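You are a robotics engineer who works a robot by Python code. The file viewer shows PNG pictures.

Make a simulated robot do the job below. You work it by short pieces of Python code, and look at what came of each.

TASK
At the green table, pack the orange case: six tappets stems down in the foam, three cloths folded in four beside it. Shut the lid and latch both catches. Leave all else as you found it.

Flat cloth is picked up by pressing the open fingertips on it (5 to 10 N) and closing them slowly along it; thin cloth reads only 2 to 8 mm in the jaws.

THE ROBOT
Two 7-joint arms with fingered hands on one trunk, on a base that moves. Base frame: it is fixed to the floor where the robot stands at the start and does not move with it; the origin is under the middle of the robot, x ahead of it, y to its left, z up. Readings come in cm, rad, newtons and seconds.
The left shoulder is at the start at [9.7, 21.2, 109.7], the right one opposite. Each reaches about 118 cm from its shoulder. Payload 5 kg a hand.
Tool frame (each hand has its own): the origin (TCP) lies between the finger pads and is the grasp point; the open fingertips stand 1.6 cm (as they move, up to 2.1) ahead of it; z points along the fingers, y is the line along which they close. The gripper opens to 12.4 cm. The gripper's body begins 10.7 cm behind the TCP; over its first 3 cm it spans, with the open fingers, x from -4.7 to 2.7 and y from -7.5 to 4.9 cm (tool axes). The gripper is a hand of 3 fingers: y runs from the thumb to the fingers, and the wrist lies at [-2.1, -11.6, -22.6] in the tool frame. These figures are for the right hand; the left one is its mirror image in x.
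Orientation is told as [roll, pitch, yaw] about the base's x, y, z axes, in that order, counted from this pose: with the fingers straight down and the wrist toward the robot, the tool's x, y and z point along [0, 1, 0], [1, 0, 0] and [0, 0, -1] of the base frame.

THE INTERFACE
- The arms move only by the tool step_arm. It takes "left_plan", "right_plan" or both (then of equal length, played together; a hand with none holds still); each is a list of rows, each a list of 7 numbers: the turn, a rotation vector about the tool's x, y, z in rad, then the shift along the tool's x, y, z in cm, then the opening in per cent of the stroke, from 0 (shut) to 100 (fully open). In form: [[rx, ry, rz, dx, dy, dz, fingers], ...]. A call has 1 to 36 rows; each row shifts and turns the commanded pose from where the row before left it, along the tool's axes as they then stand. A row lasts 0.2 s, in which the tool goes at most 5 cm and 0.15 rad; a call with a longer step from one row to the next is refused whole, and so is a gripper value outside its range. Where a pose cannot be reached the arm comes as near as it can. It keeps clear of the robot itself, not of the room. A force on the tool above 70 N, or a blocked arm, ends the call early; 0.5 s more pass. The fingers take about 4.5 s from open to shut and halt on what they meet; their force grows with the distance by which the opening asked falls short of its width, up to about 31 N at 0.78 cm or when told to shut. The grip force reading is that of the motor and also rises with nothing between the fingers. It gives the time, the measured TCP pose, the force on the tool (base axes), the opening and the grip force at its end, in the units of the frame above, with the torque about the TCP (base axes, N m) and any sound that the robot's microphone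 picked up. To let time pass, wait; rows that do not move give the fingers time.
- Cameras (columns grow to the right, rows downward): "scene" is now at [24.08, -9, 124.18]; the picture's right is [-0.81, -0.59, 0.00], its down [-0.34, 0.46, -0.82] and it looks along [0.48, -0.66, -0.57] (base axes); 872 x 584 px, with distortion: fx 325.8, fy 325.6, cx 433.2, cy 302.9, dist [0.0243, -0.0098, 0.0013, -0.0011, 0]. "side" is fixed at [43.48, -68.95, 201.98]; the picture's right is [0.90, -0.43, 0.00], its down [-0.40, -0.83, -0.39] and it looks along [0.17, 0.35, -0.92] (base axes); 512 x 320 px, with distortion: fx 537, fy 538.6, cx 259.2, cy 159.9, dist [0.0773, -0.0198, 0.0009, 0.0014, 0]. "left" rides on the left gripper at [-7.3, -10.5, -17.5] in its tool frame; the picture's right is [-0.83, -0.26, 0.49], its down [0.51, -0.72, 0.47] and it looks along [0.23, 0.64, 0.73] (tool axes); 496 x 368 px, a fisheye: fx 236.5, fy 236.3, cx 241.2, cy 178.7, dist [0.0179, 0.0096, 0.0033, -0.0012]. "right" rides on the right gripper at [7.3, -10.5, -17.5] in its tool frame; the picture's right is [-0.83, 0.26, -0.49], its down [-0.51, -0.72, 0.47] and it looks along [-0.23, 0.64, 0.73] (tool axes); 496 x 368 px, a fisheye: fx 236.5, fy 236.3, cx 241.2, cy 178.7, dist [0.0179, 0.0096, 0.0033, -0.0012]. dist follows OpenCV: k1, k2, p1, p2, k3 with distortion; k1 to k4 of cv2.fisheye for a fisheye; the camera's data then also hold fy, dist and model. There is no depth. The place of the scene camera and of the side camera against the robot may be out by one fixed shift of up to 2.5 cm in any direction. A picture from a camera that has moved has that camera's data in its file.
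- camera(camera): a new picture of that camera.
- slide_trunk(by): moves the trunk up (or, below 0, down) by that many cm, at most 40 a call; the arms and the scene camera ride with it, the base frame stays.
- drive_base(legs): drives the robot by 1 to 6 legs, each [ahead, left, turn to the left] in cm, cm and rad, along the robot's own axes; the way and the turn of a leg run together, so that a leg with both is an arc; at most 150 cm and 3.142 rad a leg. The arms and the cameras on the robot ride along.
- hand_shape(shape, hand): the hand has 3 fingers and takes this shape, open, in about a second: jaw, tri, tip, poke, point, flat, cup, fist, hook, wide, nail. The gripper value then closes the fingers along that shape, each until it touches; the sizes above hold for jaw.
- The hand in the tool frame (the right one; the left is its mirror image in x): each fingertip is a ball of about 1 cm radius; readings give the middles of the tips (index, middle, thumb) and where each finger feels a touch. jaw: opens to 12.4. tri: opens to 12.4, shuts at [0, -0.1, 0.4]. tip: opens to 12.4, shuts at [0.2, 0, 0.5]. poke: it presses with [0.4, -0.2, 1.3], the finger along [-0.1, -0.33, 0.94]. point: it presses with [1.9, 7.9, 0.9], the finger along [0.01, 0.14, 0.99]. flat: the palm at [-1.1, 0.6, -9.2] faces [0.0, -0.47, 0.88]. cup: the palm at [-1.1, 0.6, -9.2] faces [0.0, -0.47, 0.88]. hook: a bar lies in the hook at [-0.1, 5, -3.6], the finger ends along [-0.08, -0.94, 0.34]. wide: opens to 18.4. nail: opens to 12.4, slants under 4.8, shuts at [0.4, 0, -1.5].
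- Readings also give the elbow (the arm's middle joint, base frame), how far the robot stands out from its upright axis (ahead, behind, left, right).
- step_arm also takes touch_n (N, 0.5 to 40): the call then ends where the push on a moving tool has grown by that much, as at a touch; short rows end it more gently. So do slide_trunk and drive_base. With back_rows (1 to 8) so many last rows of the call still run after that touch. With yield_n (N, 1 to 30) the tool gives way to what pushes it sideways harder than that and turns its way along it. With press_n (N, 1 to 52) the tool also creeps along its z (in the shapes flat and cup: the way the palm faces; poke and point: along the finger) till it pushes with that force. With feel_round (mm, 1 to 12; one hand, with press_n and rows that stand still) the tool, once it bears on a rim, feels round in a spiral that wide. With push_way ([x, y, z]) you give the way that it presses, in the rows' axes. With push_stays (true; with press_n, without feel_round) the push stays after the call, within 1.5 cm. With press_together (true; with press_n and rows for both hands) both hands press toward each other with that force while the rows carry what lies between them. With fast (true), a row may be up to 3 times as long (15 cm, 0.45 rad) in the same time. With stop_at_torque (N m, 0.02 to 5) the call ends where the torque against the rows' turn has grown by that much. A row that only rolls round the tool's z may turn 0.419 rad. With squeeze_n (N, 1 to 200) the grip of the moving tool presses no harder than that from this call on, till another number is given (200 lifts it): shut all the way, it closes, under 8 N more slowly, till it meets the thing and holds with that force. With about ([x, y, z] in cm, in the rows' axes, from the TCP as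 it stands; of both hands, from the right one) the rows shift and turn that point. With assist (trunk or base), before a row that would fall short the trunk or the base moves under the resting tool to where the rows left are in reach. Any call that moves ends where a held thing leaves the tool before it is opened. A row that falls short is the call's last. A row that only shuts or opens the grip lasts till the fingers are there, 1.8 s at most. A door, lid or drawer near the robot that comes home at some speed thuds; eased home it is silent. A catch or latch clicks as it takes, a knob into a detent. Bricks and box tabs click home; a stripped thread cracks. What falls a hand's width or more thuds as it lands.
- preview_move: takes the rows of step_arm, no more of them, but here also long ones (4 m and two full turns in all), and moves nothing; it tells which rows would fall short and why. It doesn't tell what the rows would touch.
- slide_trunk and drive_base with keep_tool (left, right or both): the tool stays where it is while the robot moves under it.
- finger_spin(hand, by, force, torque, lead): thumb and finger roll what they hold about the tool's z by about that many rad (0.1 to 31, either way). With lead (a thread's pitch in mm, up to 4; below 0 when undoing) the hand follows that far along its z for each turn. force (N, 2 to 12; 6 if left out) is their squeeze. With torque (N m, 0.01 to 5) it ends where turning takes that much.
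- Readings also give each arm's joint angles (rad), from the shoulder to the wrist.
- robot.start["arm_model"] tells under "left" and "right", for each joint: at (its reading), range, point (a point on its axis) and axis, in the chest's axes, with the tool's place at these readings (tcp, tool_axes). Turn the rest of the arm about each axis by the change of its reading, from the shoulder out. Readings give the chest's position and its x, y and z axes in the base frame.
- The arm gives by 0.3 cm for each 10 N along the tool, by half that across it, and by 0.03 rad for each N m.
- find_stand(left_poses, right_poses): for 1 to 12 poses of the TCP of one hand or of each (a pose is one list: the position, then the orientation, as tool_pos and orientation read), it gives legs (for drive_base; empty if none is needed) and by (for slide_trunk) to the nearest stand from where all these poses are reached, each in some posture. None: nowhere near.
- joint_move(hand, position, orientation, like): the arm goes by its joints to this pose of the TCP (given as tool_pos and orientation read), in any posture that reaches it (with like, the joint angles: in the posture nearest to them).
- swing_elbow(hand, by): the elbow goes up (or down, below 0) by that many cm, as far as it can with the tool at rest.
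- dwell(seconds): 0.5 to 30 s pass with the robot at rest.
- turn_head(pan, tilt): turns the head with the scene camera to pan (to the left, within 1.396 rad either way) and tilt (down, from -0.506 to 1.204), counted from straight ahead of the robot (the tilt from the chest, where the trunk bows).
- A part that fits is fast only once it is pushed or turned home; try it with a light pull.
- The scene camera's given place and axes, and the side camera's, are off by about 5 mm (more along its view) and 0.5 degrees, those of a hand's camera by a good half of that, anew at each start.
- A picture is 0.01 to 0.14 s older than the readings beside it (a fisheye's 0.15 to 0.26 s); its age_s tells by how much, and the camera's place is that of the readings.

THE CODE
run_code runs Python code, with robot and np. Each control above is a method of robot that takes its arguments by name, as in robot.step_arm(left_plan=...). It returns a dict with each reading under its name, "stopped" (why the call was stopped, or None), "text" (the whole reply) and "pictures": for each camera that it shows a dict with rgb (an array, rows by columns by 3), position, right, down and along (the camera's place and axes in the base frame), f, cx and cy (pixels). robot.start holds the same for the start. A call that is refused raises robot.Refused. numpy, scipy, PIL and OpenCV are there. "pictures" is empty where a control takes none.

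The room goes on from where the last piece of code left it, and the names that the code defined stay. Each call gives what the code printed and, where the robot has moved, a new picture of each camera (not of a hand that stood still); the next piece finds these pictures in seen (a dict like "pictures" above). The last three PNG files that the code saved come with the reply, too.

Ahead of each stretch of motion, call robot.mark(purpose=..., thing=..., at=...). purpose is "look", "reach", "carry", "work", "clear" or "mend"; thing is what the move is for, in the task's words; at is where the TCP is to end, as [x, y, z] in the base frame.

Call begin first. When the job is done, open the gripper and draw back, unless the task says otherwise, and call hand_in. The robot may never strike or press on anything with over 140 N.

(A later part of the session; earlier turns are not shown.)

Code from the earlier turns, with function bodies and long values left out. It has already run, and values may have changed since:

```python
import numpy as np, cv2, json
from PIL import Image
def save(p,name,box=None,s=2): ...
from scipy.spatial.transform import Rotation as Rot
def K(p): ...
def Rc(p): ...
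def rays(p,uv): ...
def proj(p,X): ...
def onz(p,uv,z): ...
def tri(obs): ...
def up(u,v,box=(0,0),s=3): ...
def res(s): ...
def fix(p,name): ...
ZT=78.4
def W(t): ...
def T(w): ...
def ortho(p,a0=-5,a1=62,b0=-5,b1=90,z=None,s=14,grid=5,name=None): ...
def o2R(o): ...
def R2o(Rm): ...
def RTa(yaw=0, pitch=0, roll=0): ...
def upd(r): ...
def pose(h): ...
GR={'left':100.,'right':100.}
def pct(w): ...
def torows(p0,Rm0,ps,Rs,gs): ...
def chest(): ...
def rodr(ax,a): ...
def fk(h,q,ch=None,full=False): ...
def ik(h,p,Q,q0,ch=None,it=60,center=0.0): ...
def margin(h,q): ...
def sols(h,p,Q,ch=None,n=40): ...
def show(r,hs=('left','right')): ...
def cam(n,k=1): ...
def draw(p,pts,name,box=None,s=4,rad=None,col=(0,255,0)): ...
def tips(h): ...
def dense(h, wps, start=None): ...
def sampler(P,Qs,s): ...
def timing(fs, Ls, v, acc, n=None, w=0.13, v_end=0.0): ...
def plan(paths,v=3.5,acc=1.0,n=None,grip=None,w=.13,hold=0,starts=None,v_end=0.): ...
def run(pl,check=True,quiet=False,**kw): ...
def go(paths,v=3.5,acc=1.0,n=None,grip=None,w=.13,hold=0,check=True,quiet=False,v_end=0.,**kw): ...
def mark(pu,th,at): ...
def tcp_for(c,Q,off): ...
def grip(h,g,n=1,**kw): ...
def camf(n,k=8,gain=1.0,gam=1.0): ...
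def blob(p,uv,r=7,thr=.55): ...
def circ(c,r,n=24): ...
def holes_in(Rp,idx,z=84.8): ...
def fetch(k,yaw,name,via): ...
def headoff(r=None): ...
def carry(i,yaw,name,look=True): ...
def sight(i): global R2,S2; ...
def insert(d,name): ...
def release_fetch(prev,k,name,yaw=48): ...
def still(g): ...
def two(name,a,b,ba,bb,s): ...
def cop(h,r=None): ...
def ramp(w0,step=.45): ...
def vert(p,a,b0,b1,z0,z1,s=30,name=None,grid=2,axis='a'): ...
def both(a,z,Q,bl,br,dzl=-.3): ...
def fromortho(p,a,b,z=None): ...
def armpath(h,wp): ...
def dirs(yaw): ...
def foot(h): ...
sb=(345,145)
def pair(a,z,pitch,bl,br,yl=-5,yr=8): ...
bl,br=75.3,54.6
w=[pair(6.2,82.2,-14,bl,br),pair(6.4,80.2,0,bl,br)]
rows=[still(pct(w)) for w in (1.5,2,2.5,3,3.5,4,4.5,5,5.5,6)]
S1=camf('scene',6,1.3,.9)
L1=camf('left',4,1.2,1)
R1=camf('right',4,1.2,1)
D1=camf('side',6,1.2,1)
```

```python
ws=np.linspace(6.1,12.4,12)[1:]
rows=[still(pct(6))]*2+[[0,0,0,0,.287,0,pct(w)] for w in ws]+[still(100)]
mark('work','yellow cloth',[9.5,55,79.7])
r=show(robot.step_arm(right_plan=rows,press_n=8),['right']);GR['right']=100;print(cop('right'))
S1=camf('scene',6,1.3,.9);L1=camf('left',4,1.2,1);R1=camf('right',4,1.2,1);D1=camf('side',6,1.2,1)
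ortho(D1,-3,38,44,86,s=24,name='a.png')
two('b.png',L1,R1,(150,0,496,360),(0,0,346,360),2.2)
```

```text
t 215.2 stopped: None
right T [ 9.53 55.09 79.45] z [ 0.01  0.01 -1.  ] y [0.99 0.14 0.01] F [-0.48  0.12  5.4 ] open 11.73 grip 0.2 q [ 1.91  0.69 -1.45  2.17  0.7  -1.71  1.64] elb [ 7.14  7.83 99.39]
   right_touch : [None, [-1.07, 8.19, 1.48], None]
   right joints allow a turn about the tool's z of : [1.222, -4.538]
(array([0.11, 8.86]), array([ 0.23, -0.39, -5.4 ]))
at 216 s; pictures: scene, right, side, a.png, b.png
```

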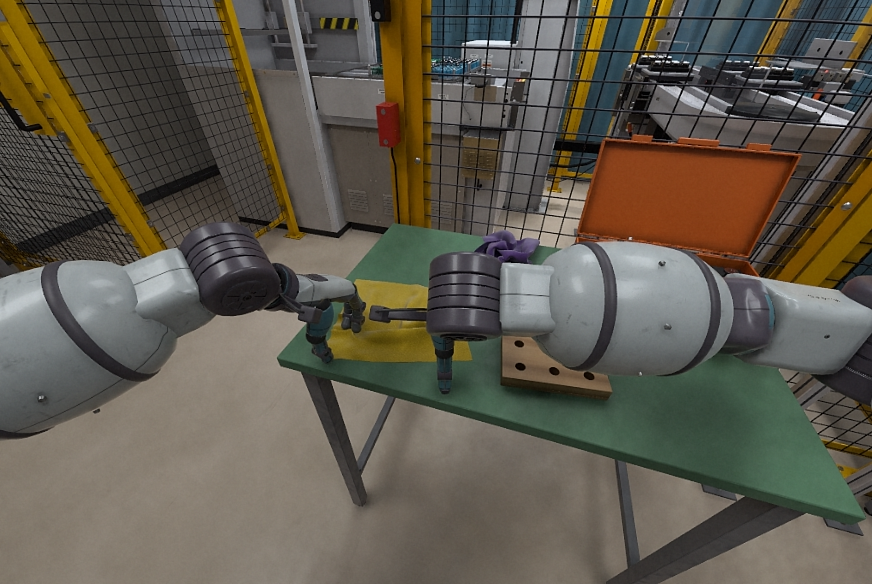

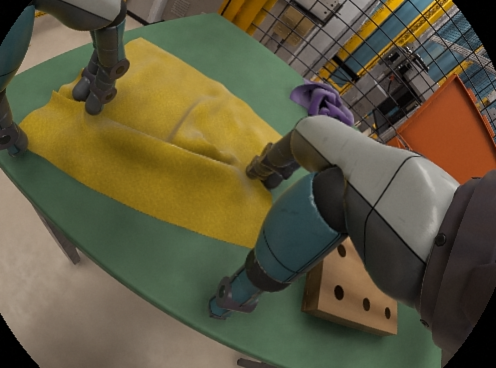

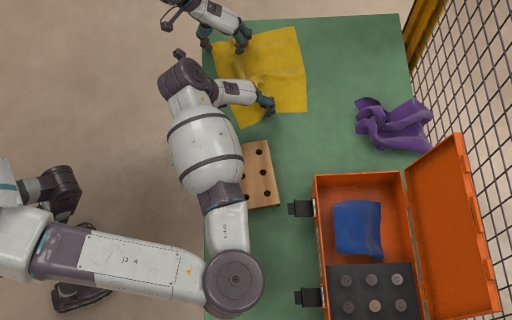

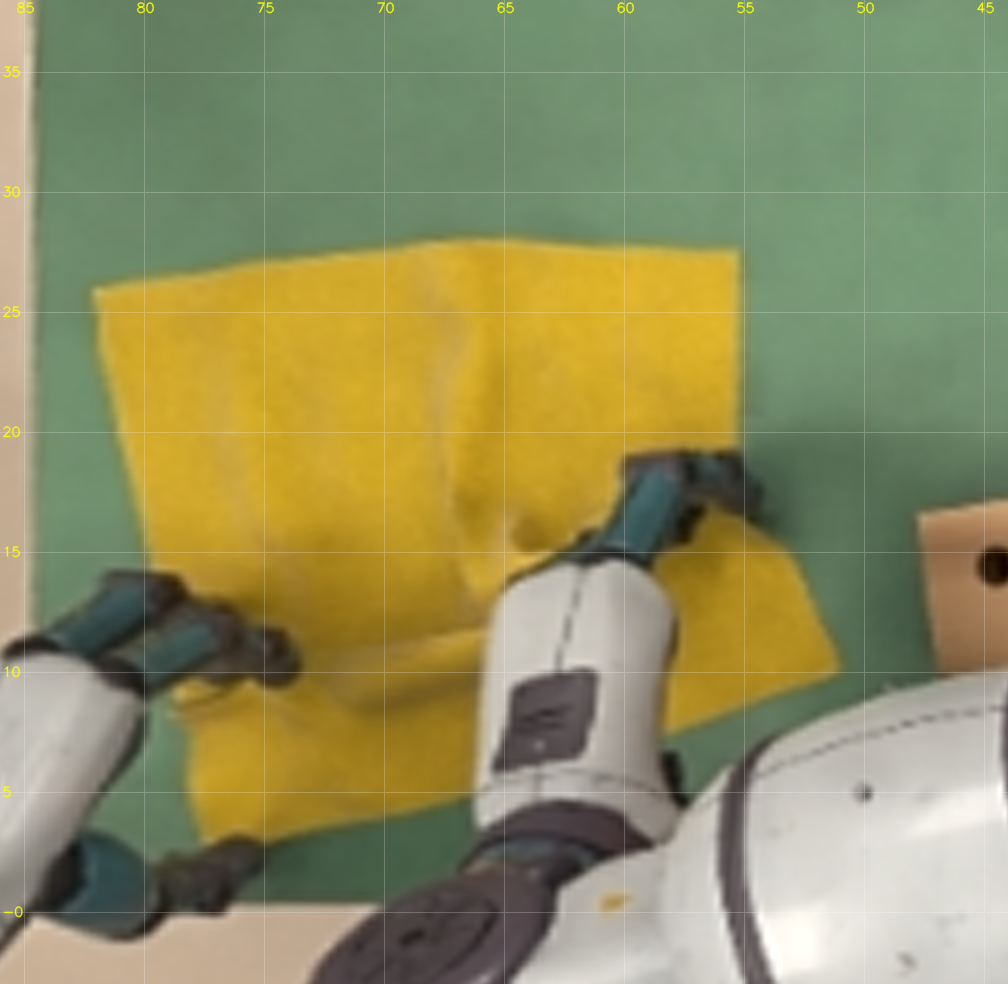

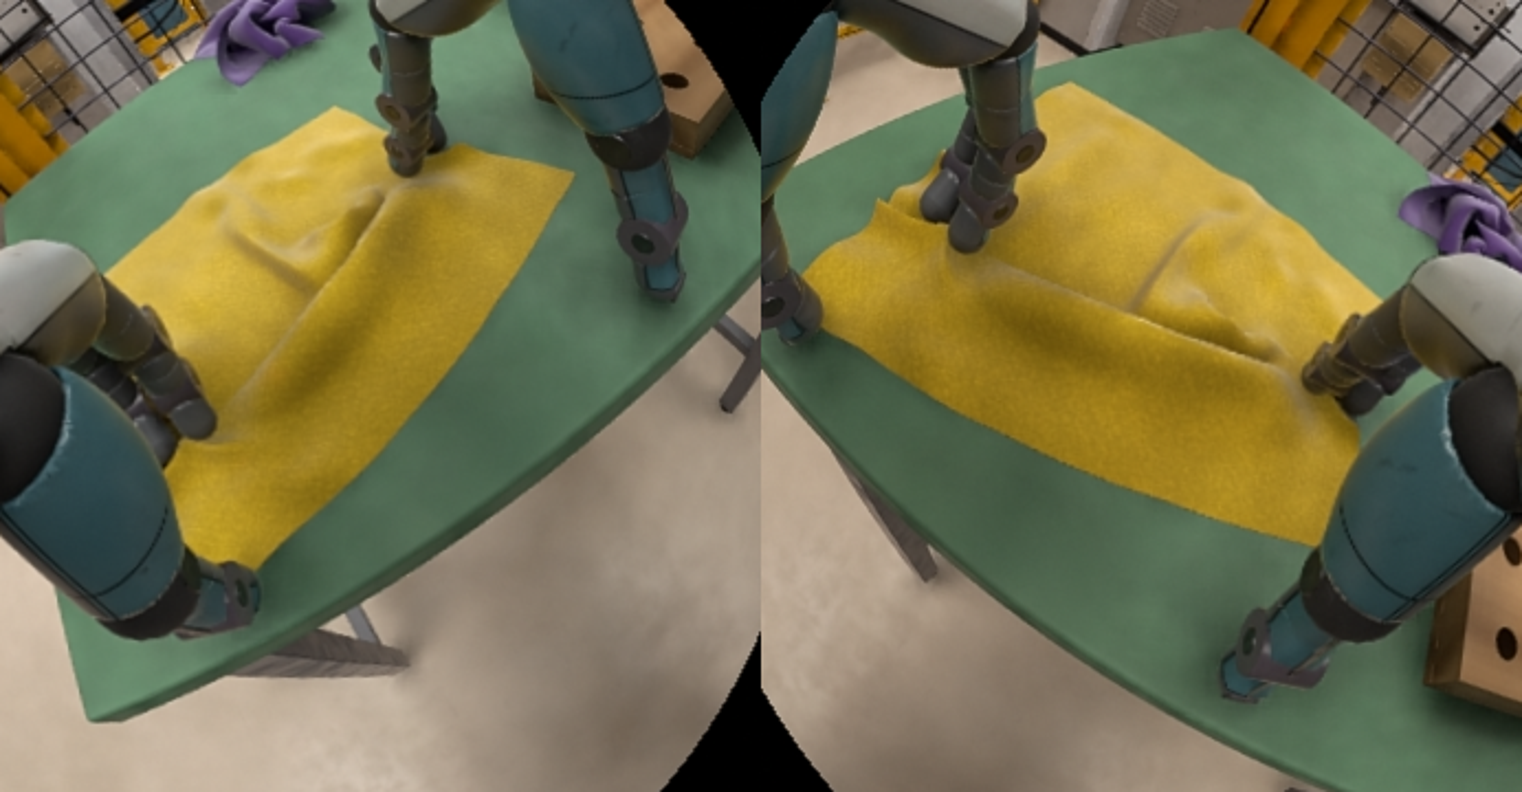

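```python
pL=T(pose('left')[0]);pR=T(pose('right')[0])
QRp=RTa(16,-7);gR=tcp_for([10.5,55.4,78.4+1.0],QRp,[-.35,3.0,1.45])
QLp=RTa(-70,0);gL=np.array([24.6,59.4,80.6]);print(gR)
wL=[(pL+[.5,-.3,2.5],RTa(-8)),([17,67,84.5],RTa(-50)),(gL+[-.5,.5,2],QLp),(gL,QLp)]
wR=[(pR+[0,0,2],RTa(9)),(gR+[.5,0,2.4],QRp),(gR+[0,0,1.3],QRp),(gR,QRp)]
mark('mend','yellow cloth',gR)
r=go({'left':wL,'right':wR},v=2.5,acc=.5,n=18,grip={'left':lambda u:pct(6) if u<.08 else pct(2),'right':lambda u:100 if u<.08 else pct(4)})
rows=lambda h:[[0,0,0,0,0,.4,GR[h]]]*2+[still(GR[h])]*3
r=show(robot.step_arm(left_plan=rows('left'),right_plan=rows('right'),press_n=7));print(cop('left'),cop('right'))
L1=camf('left',4,1.2,1);R1=camf('right',4,1.2,1);D1=camf('side',6,1.2,1)
ortho(D1,-3,38,44,86,s=24,name='a.png')
two('b.png',L1,R1,(150,0,496,360),(0,0,346,360),2.2)
```

```text
[ 7.71 54.96 81.2 ]
rows 18
t 219.9 stopped: None
left T [24.62 59.48 80.43] z [ 0.  0. -1.] y [ 0.34 -0.94  0.  ] F [-0.05 -0.13 -0.6 ] open 2.13 grip 0.1 q [ 1.87  0.33 -1.17  1.26  1.65 -1.29 -0.81] elb [-18.31  86.72  96.62]
right T [ 7.7  54.91 80.93] z [-0.13 -0.03 -0.99] y [ 0.95  0.27 -0.13] F [-0.52  0.22 -0.2 ] open 4.06 grip 0.1 q [ 1.93  0.72 -1.39  2.16  0.9  -1.65  1.48] elb [  7.18   6.98 100.4 ]
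   left joints allow a turn about the tool's z of : [2.094, -1.745]
   right joints allow a turn about the tool's z of : [0.873, -3.142]
t 221.4 stopped: None
left T [24.6  59.45 79.58] z [ 0.  0. -1.] y [ 0.34 -0.94  0.  ] F [0.25 0.97 8.3 ] open 1.79 grip 0.1 q [ 1.86  0.33 -1.17  1.25  1.64 -1.28 -0.81] elb [-18.39  86.59  96.  ]
right T [ 7.6  54.9  80.13] z [-0.12 -0.03 -0.99] y [ 0.96  0.27 -0.12] F [ 0.64 -0.49  8.6 ] open 3.95 grip 0.0 q [ 1.92  0.72 -1.4   2.16  0.87 -1.64  1.49] elb [ 6.99  6.83 99.79]
   left_mean force : [0.68, 0.43, 8.6]
   left_touch : [None, None, [-0.41, -2.48, 1.69]]
   right_mean force : [0.89, -0.75, 8.83]
   right_touch : [[1.37, 2.96, 1.66], None, None]
   left joints allow a turn about the tool's z of : [2.094, -1.745]
   right joints allow a turn about the tool's z of : [0.873, -3.142]
(array([-0.67, -1.64]), array([ 0.6 , -0.83, -8.3 ])) (array([0.56, 3.92]), array([-0.6 , -0.55, -8.6 ]))
at 221 s; pictures: scene, right, left, side, a.png, b.png
```

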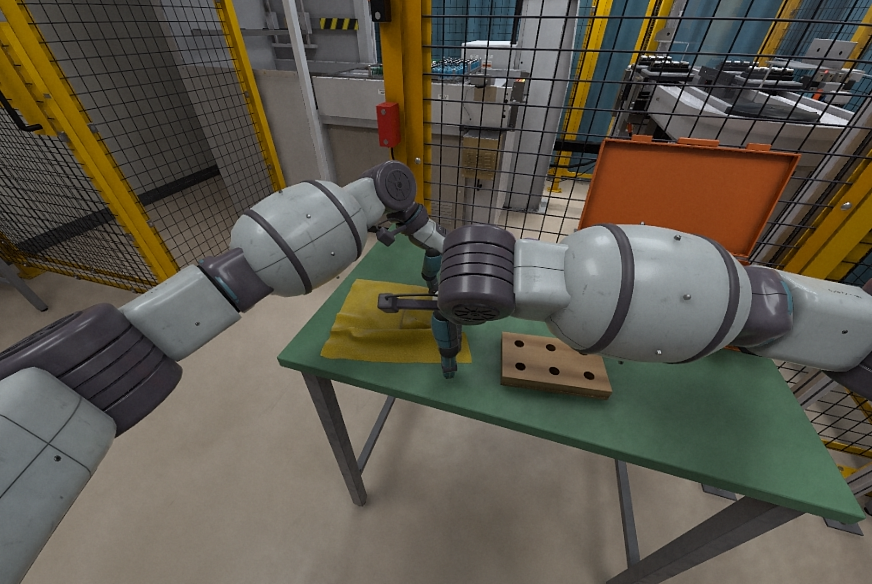

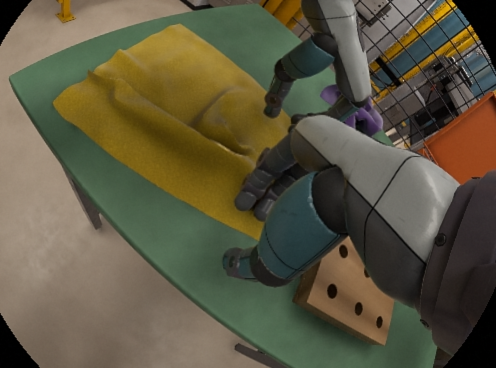

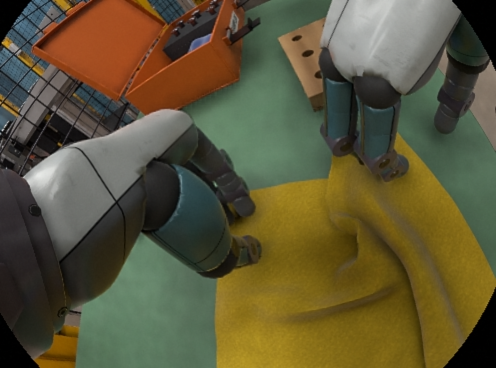

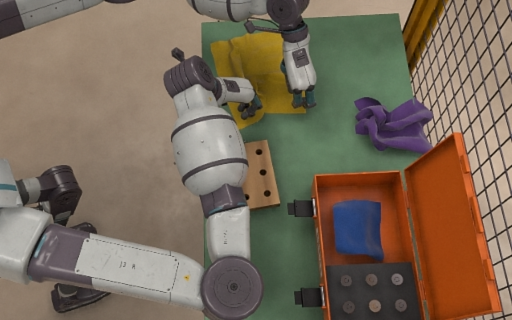

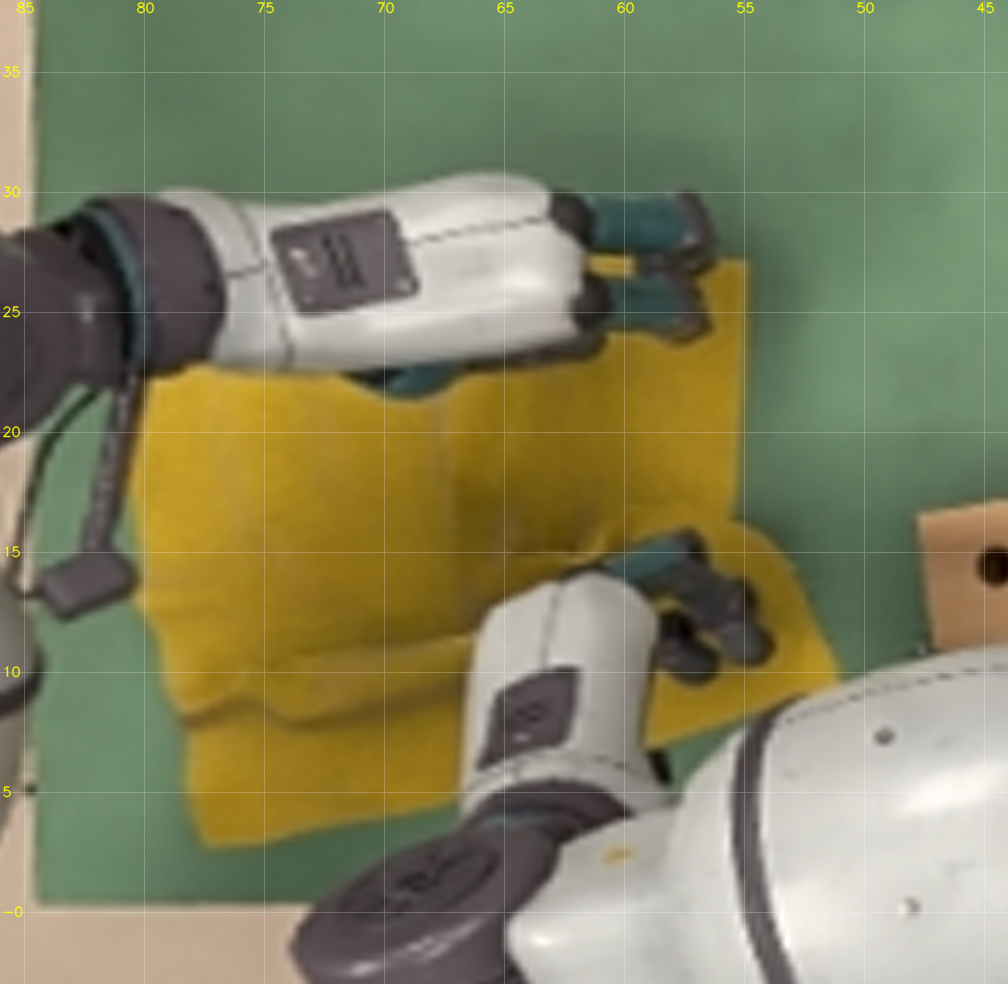

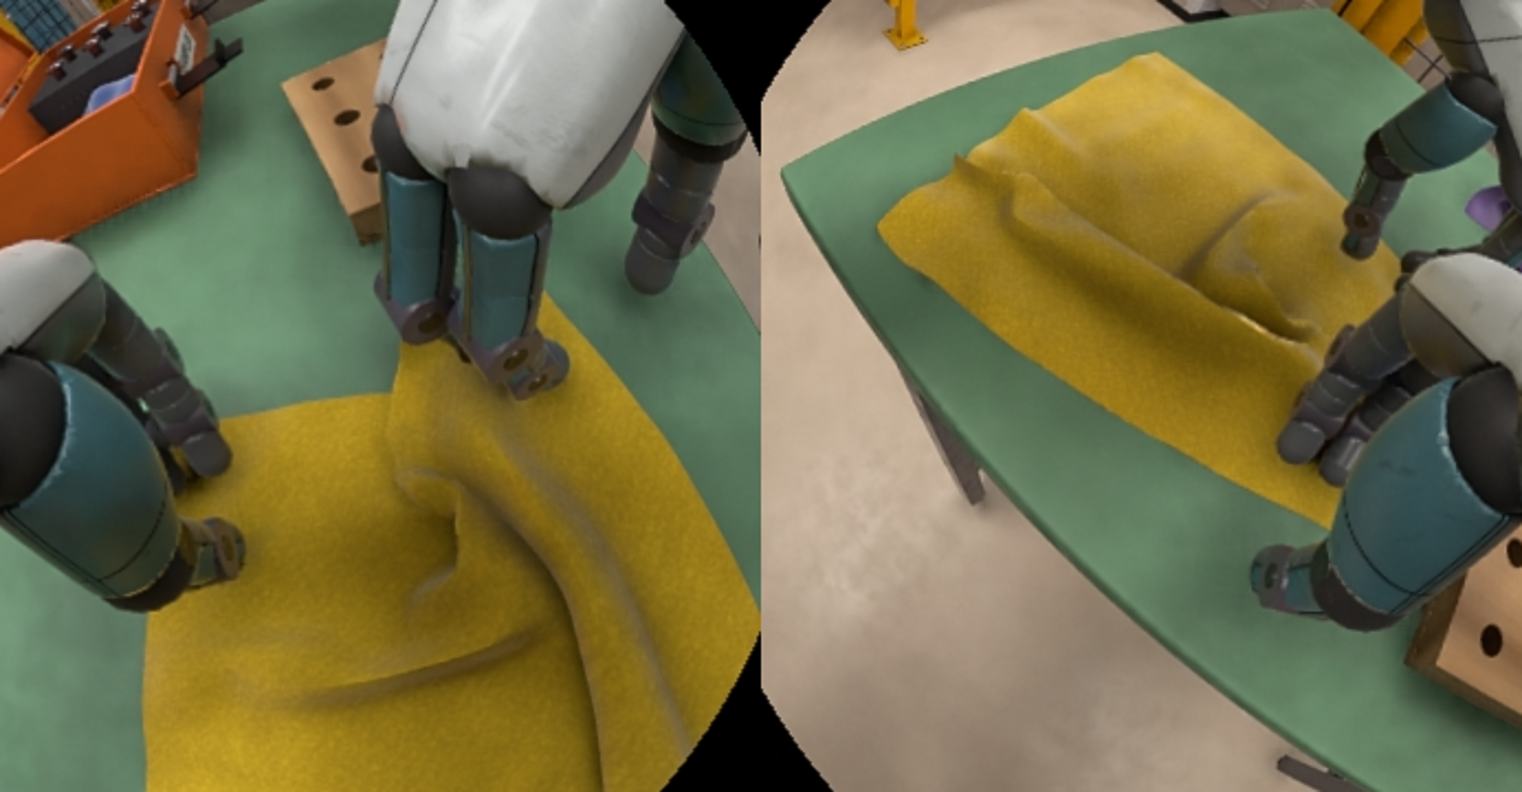

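```python
def slide(d,v=.7,dyaw=None,**kw):
    paths={}
    for h in d:
        p,Q=pose(h);Q2=Rot.from_euler('z',np.radians((dyaw or {}).get(h,0))).as_matrix()@Q
        paths[h]=[(T(p)+[d[h][0],d[h][1],0],Q2)]
    return go(paths,v=v,acc=.3,**kw)
mark('mend','yellow cloth',[1.8,54.5,80.1])
r=slide({'left':(3.6,-4),'right':(-5.9,-.3)},dyaw={'right':-8},press_n=7)
L1=camf('left',4,1.2,1);R1=camf('right',4,1.2,1);D1=camf('side',6,1.2,1)
ortho(D1,-3,38,44,86,s=24,name='a.png')
two('b.png',L1,R1,(150,0,496,360),(0,0,346,360),2.2)
```

```text
rows 11
t 224.2 stopped: None
left T [28.14 55.51 79.46] z [-0.  0. -1.] y [ 0.34 -0.94 -0.  ] F [-3.55  1.23  8.4 ] open 1.89 grip 0.7 q [ 1.88  0.21 -1.17  1.12  1.61 -1.28 -0.83] elb [-15.04  82.02  96.59]
right T [ 1.78 54.51 80.16] z [-0.12 -0.02 -0.99] y [ 0.98  0.14 -0.12] F [2.3 0.2 3.6] open 4.1 grip 0.1 q [ 1.88  0.66 -1.39  2.27  0.85 -1.82  1.72] elb [ 7.2   9.5  98.22]
   left_touch : [None, None, [-0.72, -2.26, 1.66]]
   left joints allow a turn about the tool's z of : [0.698, -2.967]
   right joints allow a turn about the tool's z of : [0.873, -3.142]
at 224 s; pictures: scene, right, left, side, a.png, b.png
```

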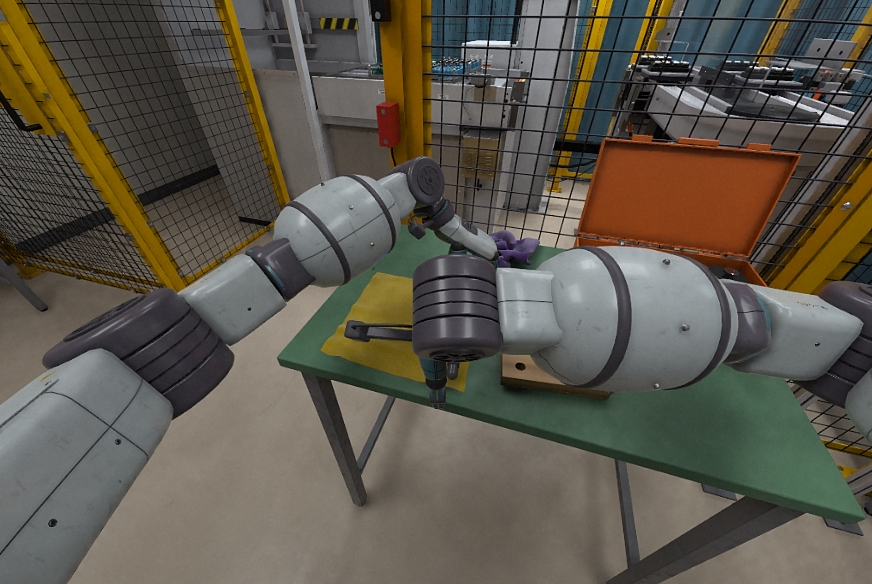

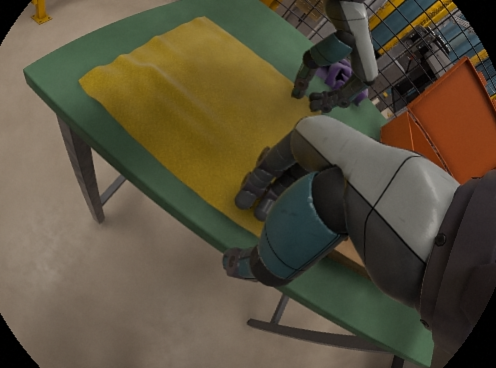

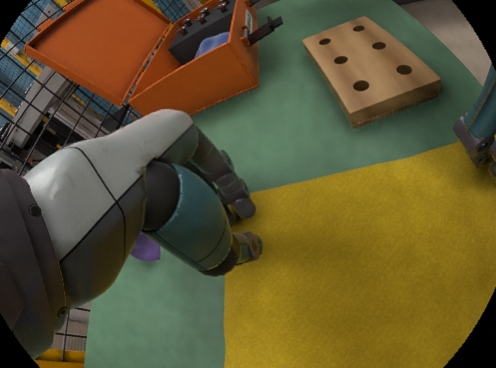

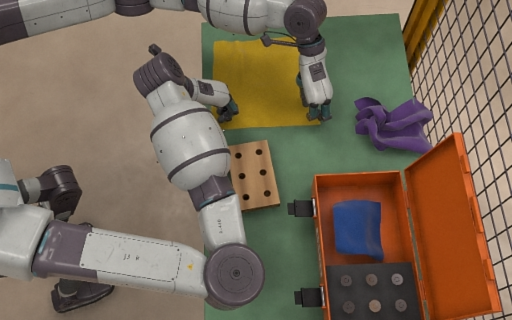

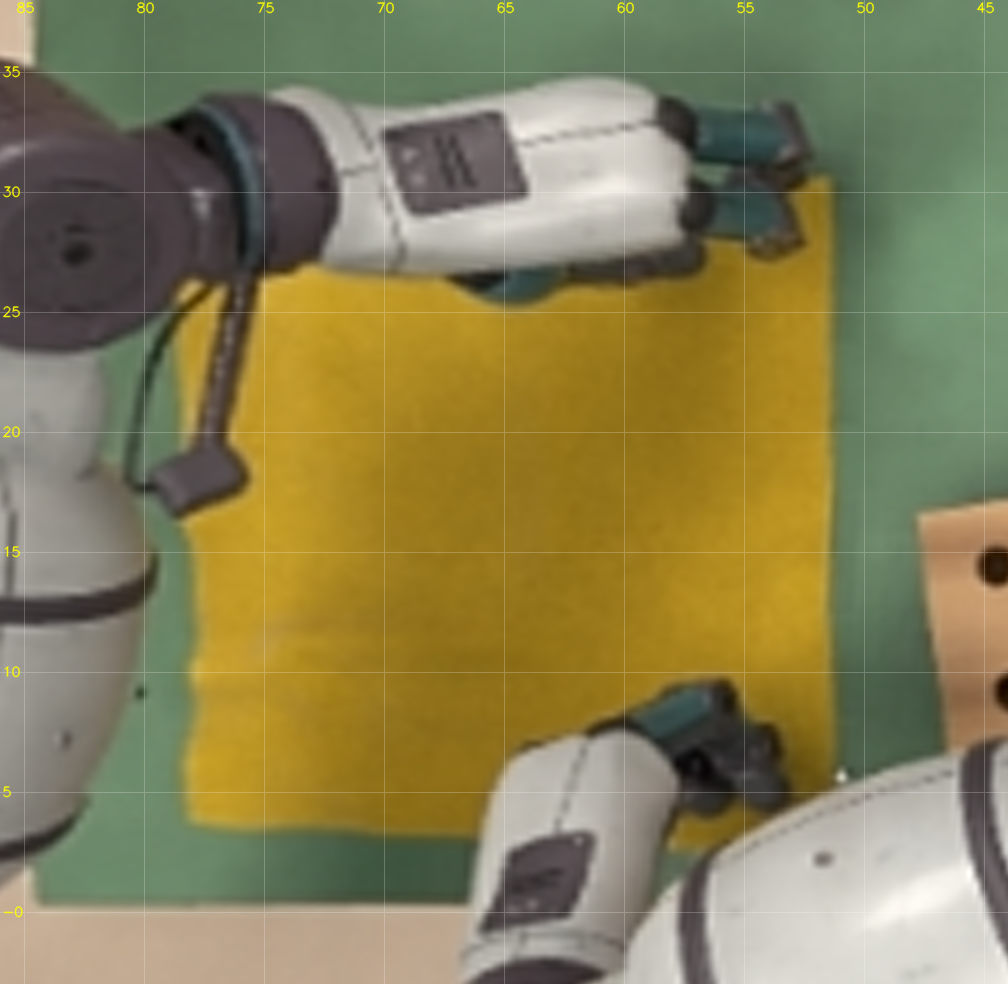

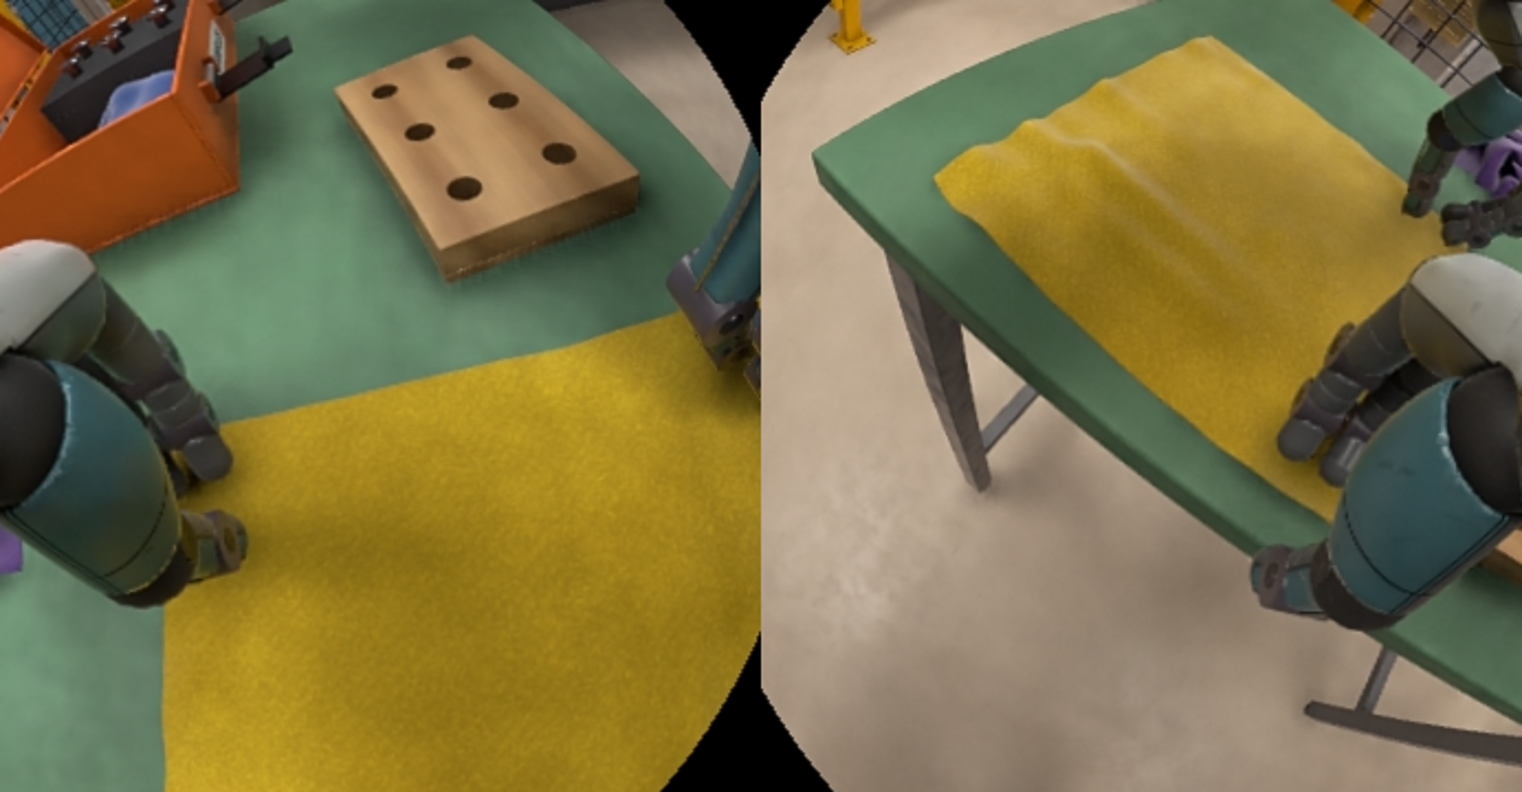

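```python
FL=T(onz(R1,[up(1210-761,37,(0,0),2.2)],ZT)[0]);NL=T(onz(R1,[up(934-761,180,(0,0),2.2)],ZT)[0]);print(FL,NL)
pL=T(pose('left')[0]);pR=T(pose('right')[0])
QRp=RTa(35,-7);gR=tcp_for([5.8,75.2,78.4+.9],QRp,[-.35,3.0,1.45])
gL=np.array([FL[0]-2.8,75.0,80.4])
mark('mend','yellow cloth',gR)
r=go({'left':[(pL+[0,0,2],None),(gL+[0,-8,2.5],None),(gL+[0,0,1.3],None),(gL,QLp)],'right':[(pR+[0,0,2],None),(gR+[0,-8,2.3],QRp),(gR+[0,0,1.3],QRp),(gR,QRp)]},v=3,acc=.6)
rows=lambda h:[[0,0,0,0,0,.35,GR[h]]]*2+[still(GR[h])]*2
r=show(robot.step_arm(left_plan=rows('left'),right_plan=rows('right'),press_n=7))
need=28.2-(FL[0]-3.7);print(need)
r=slide({'left':(need*.6,0),'right':(-need*.5,.3)},v=.5,press_n=7)
L1=camf('left',4,1.2,1);R1=camf('right',4,1.2,1);D1=camf('side',6,1.2,1)
ortho(D1,-3,38,44,86,s=24,name='a.png')
two('b.png',L1,R1,(150,0,496,360),(0,0,346,360),2.2)
```

```text
[29.67 77.89 78.4 ] [ 3.91 77.73 78.4 ]
rows 13
t 227.3 stopped: None
left T [26.95 75.01 79.87] z [ 0. -0. -1.] y [ 0.34 -0.94  0.  ] F [ 0.07  0.35 -0.3 ] open 1.87 grip 0.1 q [ 1.9   0.36 -1.09  0.97  1.71 -1.41 -1.12] elb [-19.14  88.34  97.99]
right T [ 3.17 73.94 80.64] z [-0.11 -0.07 -0.99] y [ 0.81  0.57 -0.13] F [-0.71  0.14 -0.2 ] open 4.08 grip 0.1 q [ 1.97  0.35 -1.44  1.88  0.9  -1.53  1.26] elb [ 8.33 24.49 99.9 ]
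   left joints allow a turn about the tool's z of : [0.349, -1.571]
   right joints allow a turn about the tool's z of : [0.524, -2.443]
t 228.7 stopped: None
left T [26.91 75.07 79.56] z [ 0.  0. -1.] y [ 0.34 -0.94 -0.  ] F [-0.48  0.12  9.4 ] open 1.89 grip 0.0 q [ 1.89  0.36 -1.09  0.96  1.71 -1.41 -1.12] elb [-19.1   88.24  97.81]
right T [ 3.02 73.95 80.05] z [-0.1  -0.06 -0.99] y [ 0.81  0.57 -0.11] F [-0.46  2.41 10.2 ] open 4.04 grip 0.0 q [ 1.96  0.35 -1.44  1.89  0.87 -1.52  1.27] elb [ 8.19 24.32 99.29]
   left_mean force : [0.02, 0.61, 9.99]
   left_touch : [None, None, [-0.51, -2.33, 1.72]]
   right_mean force : [1.03, 1.25, 10.35]
   right_touch : [[1.26, 3.03, 1.66], None, None]
   left joints allow a turn about the tool's z of : [0.349, -1.571]
   right joints allow a turn about the tool's z of : [0.524, -2.443]
2.2323278425382362
rows 5
t 230.2 stopped: None
left T [28.15 75.01 79.53] z [-0.  0. -1.] y [ 0.35 -0.94 -0.  ] F [-3.57  0.25  6.8 ] open 2.11 grip 0.0 q [ 1.91  0.33 -1.09  0.89  1.7  -1.42 -1.15] elb [-17.88  86.9   98.31]
right T [ 2.14 74.12 80.11] z [-0.1  -0.06 -0.99] y [ 0.81  0.57 -0.12] F [ 4.12 -0.78  7.5 ] open 4.21 grip 0.0 q [ 1.95  0.34 -1.44  1.9   0.87 -1.54  1.29] elb [ 8.14 24.93 99.2 ]
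   left_touch : [[-1.41, 2.02, 1.65], None, [-0.59, -2.56, 1.57]]
   right_touch : [[1.36, 3.32, 1.66], None, None]
   left joints allow a turn about the tool's z of : [0.175, -1.571]
   right joints allow a turn about the tool's z of : [0.349, -2.269]
at 230 s; pictures: scene, right, left, side, a.png, b.png
```

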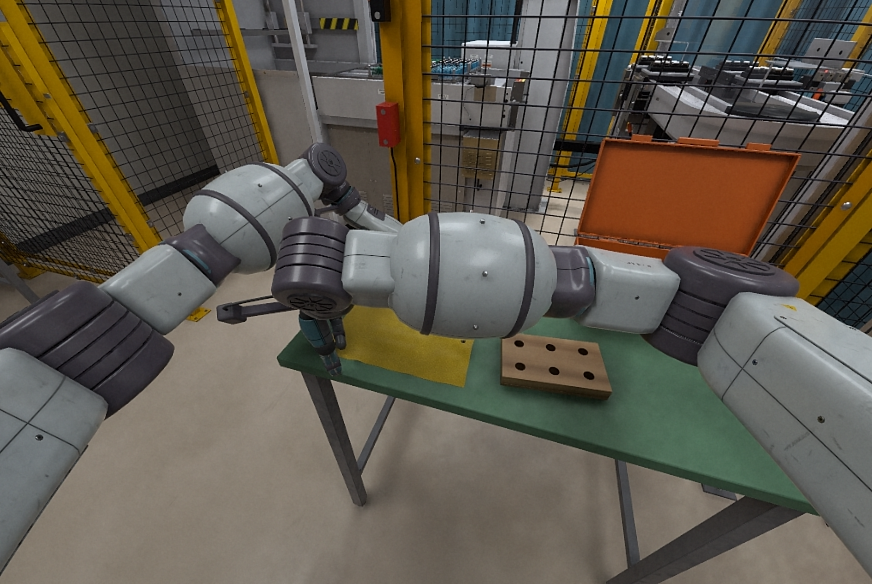

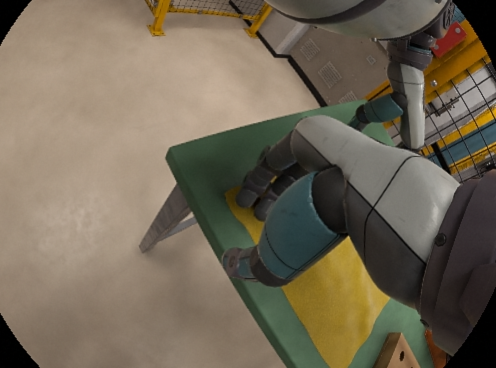

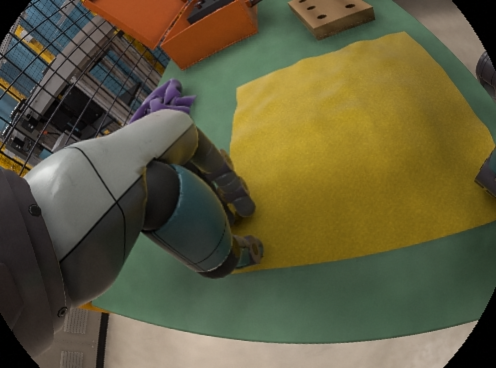

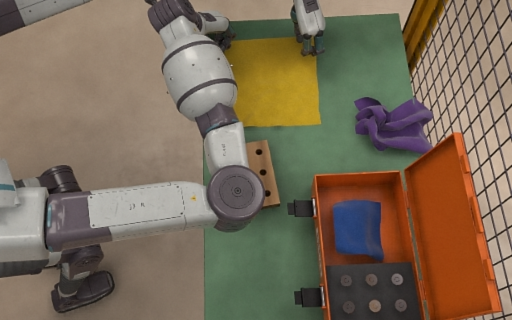

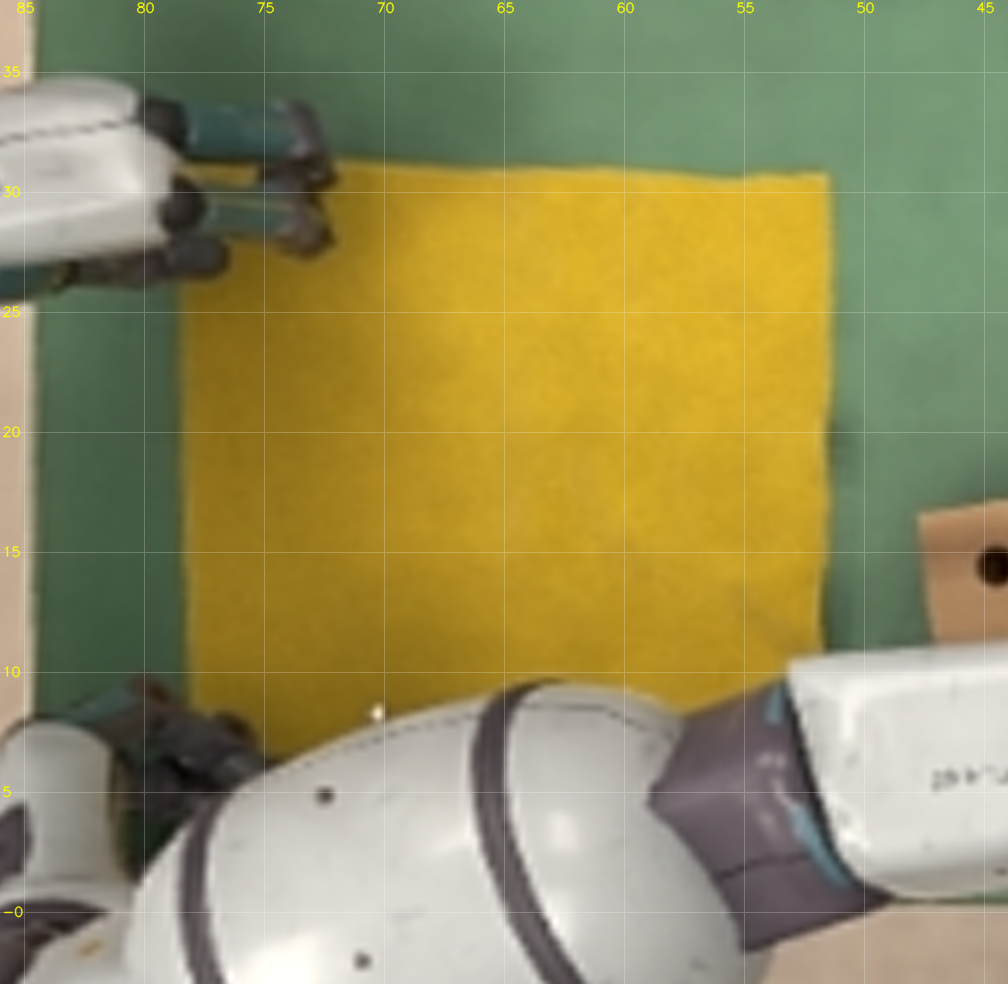

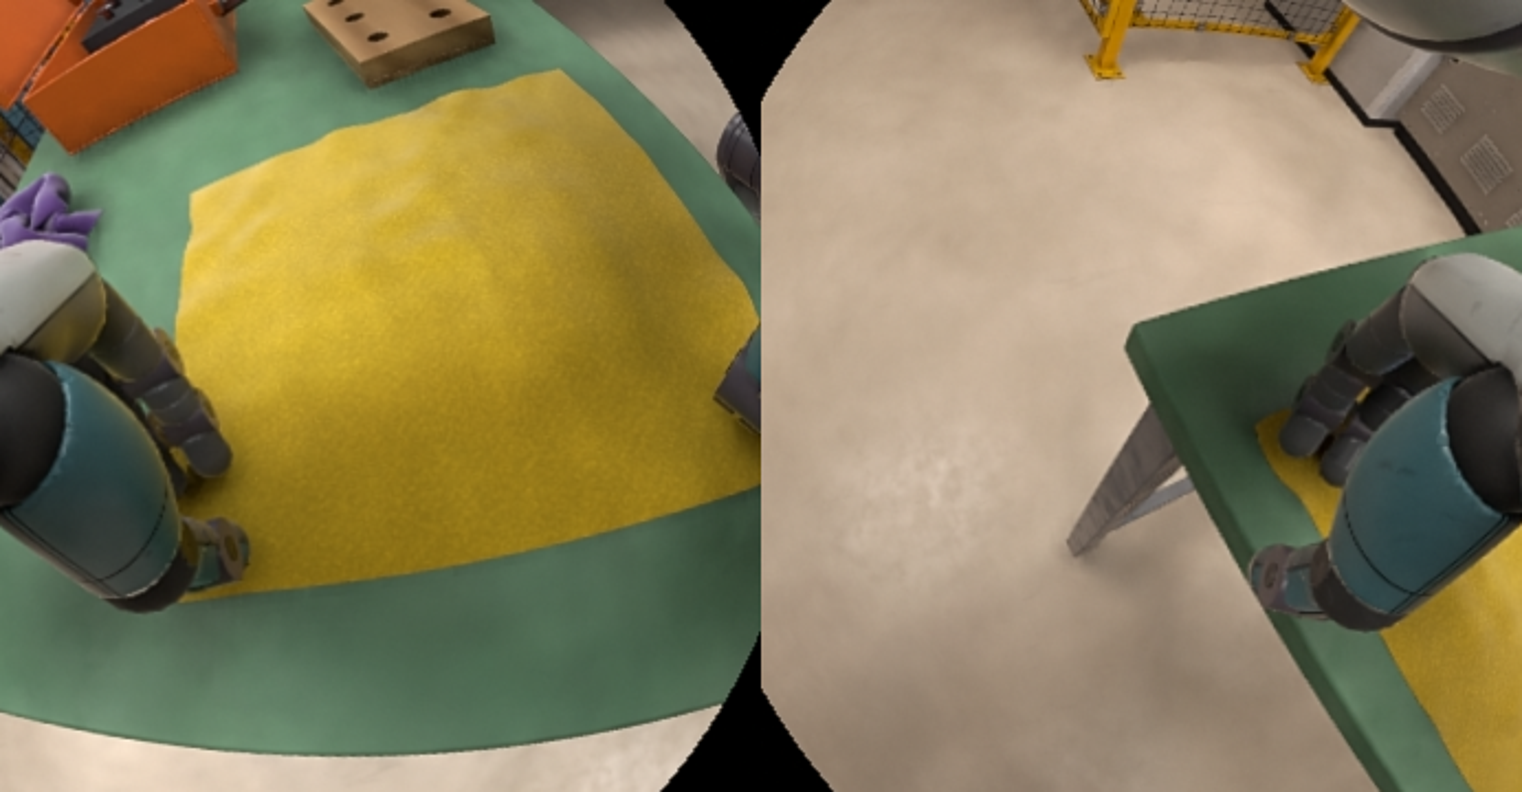

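```python
pL=T(pose('left')[0]);pR=T(pose('right')[0])
gL=np.array([17.0,75.2,81.6]);gR=np.array([16.8,54.7,81.8])
mark('reach','yellow cloth',gR-[0,0,2])
r=go({'left':[(pL+[0,0,2],None),(pL+[-1,.3,3],RTa(-62)),(gL+[3,0,1.3],RTa(-22)),(gL,RTa(-1,0))],'right':[(pR+[0,0,2],None),([7,64,83.5],RTa(25,-3)),(gR+[-2,1.5,1.2],RTa(8)),(gR,RTa(1,0))]},v=3,acc=.5,grip={'left':lambda u:pct(2) if u<.1 else pct(5.3),'right':lambda u:pct(4) if u<.1 else pct(5.3)})
L1=camf('left',4,1.2,1);R1=camf('right',4,1.2,1);D1=camf('side',6,1.2,1)
def mosaic(ps,*a,name='a.png',**k): Image.fromarray(np.hstack([ortho(p,*a,**k) for p in ps])).save(name)
mosaic([L1,R1],-1,35,47,83,s=21,grid=2,name='a.png')
ortho(D1,-1,35,47,83,s=21,grid=2,name='b.png')
```

```text
rows 19
t 234.4 stopped: None
left T [17.18 75.28 81.22] z [ 0.01 -0.   -1.  ] y [ 1.   -0.02  0.01] F [-0.18 -0.08 -0.4 ] open 4.98 grip 0.0 q [ 1.8   0.72 -1.17  1.78  0.95 -1.21  0.6 ] elb [-32.7   98.83  96.3 ]
right T [16.72 54.79 81.4 ] z [-0.02 -0.01 -1.  ] y [ 1.    0.03 -0.02] F [-0.43  0.25 -0.1 ] open 5.23 grip 0.0 q [ 1.93  0.68 -1.38  2.01  0.76 -1.72  1.58] elb [  7.48   8.55 100.11]
   left joints allow a turn about the tool's z of : [3.316, -2.443]
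   right joints allow a turn about the tool's z of : [1.396, -4.363]
at 234 s; pictures: scene, right, left, side, a.png, b.png
```

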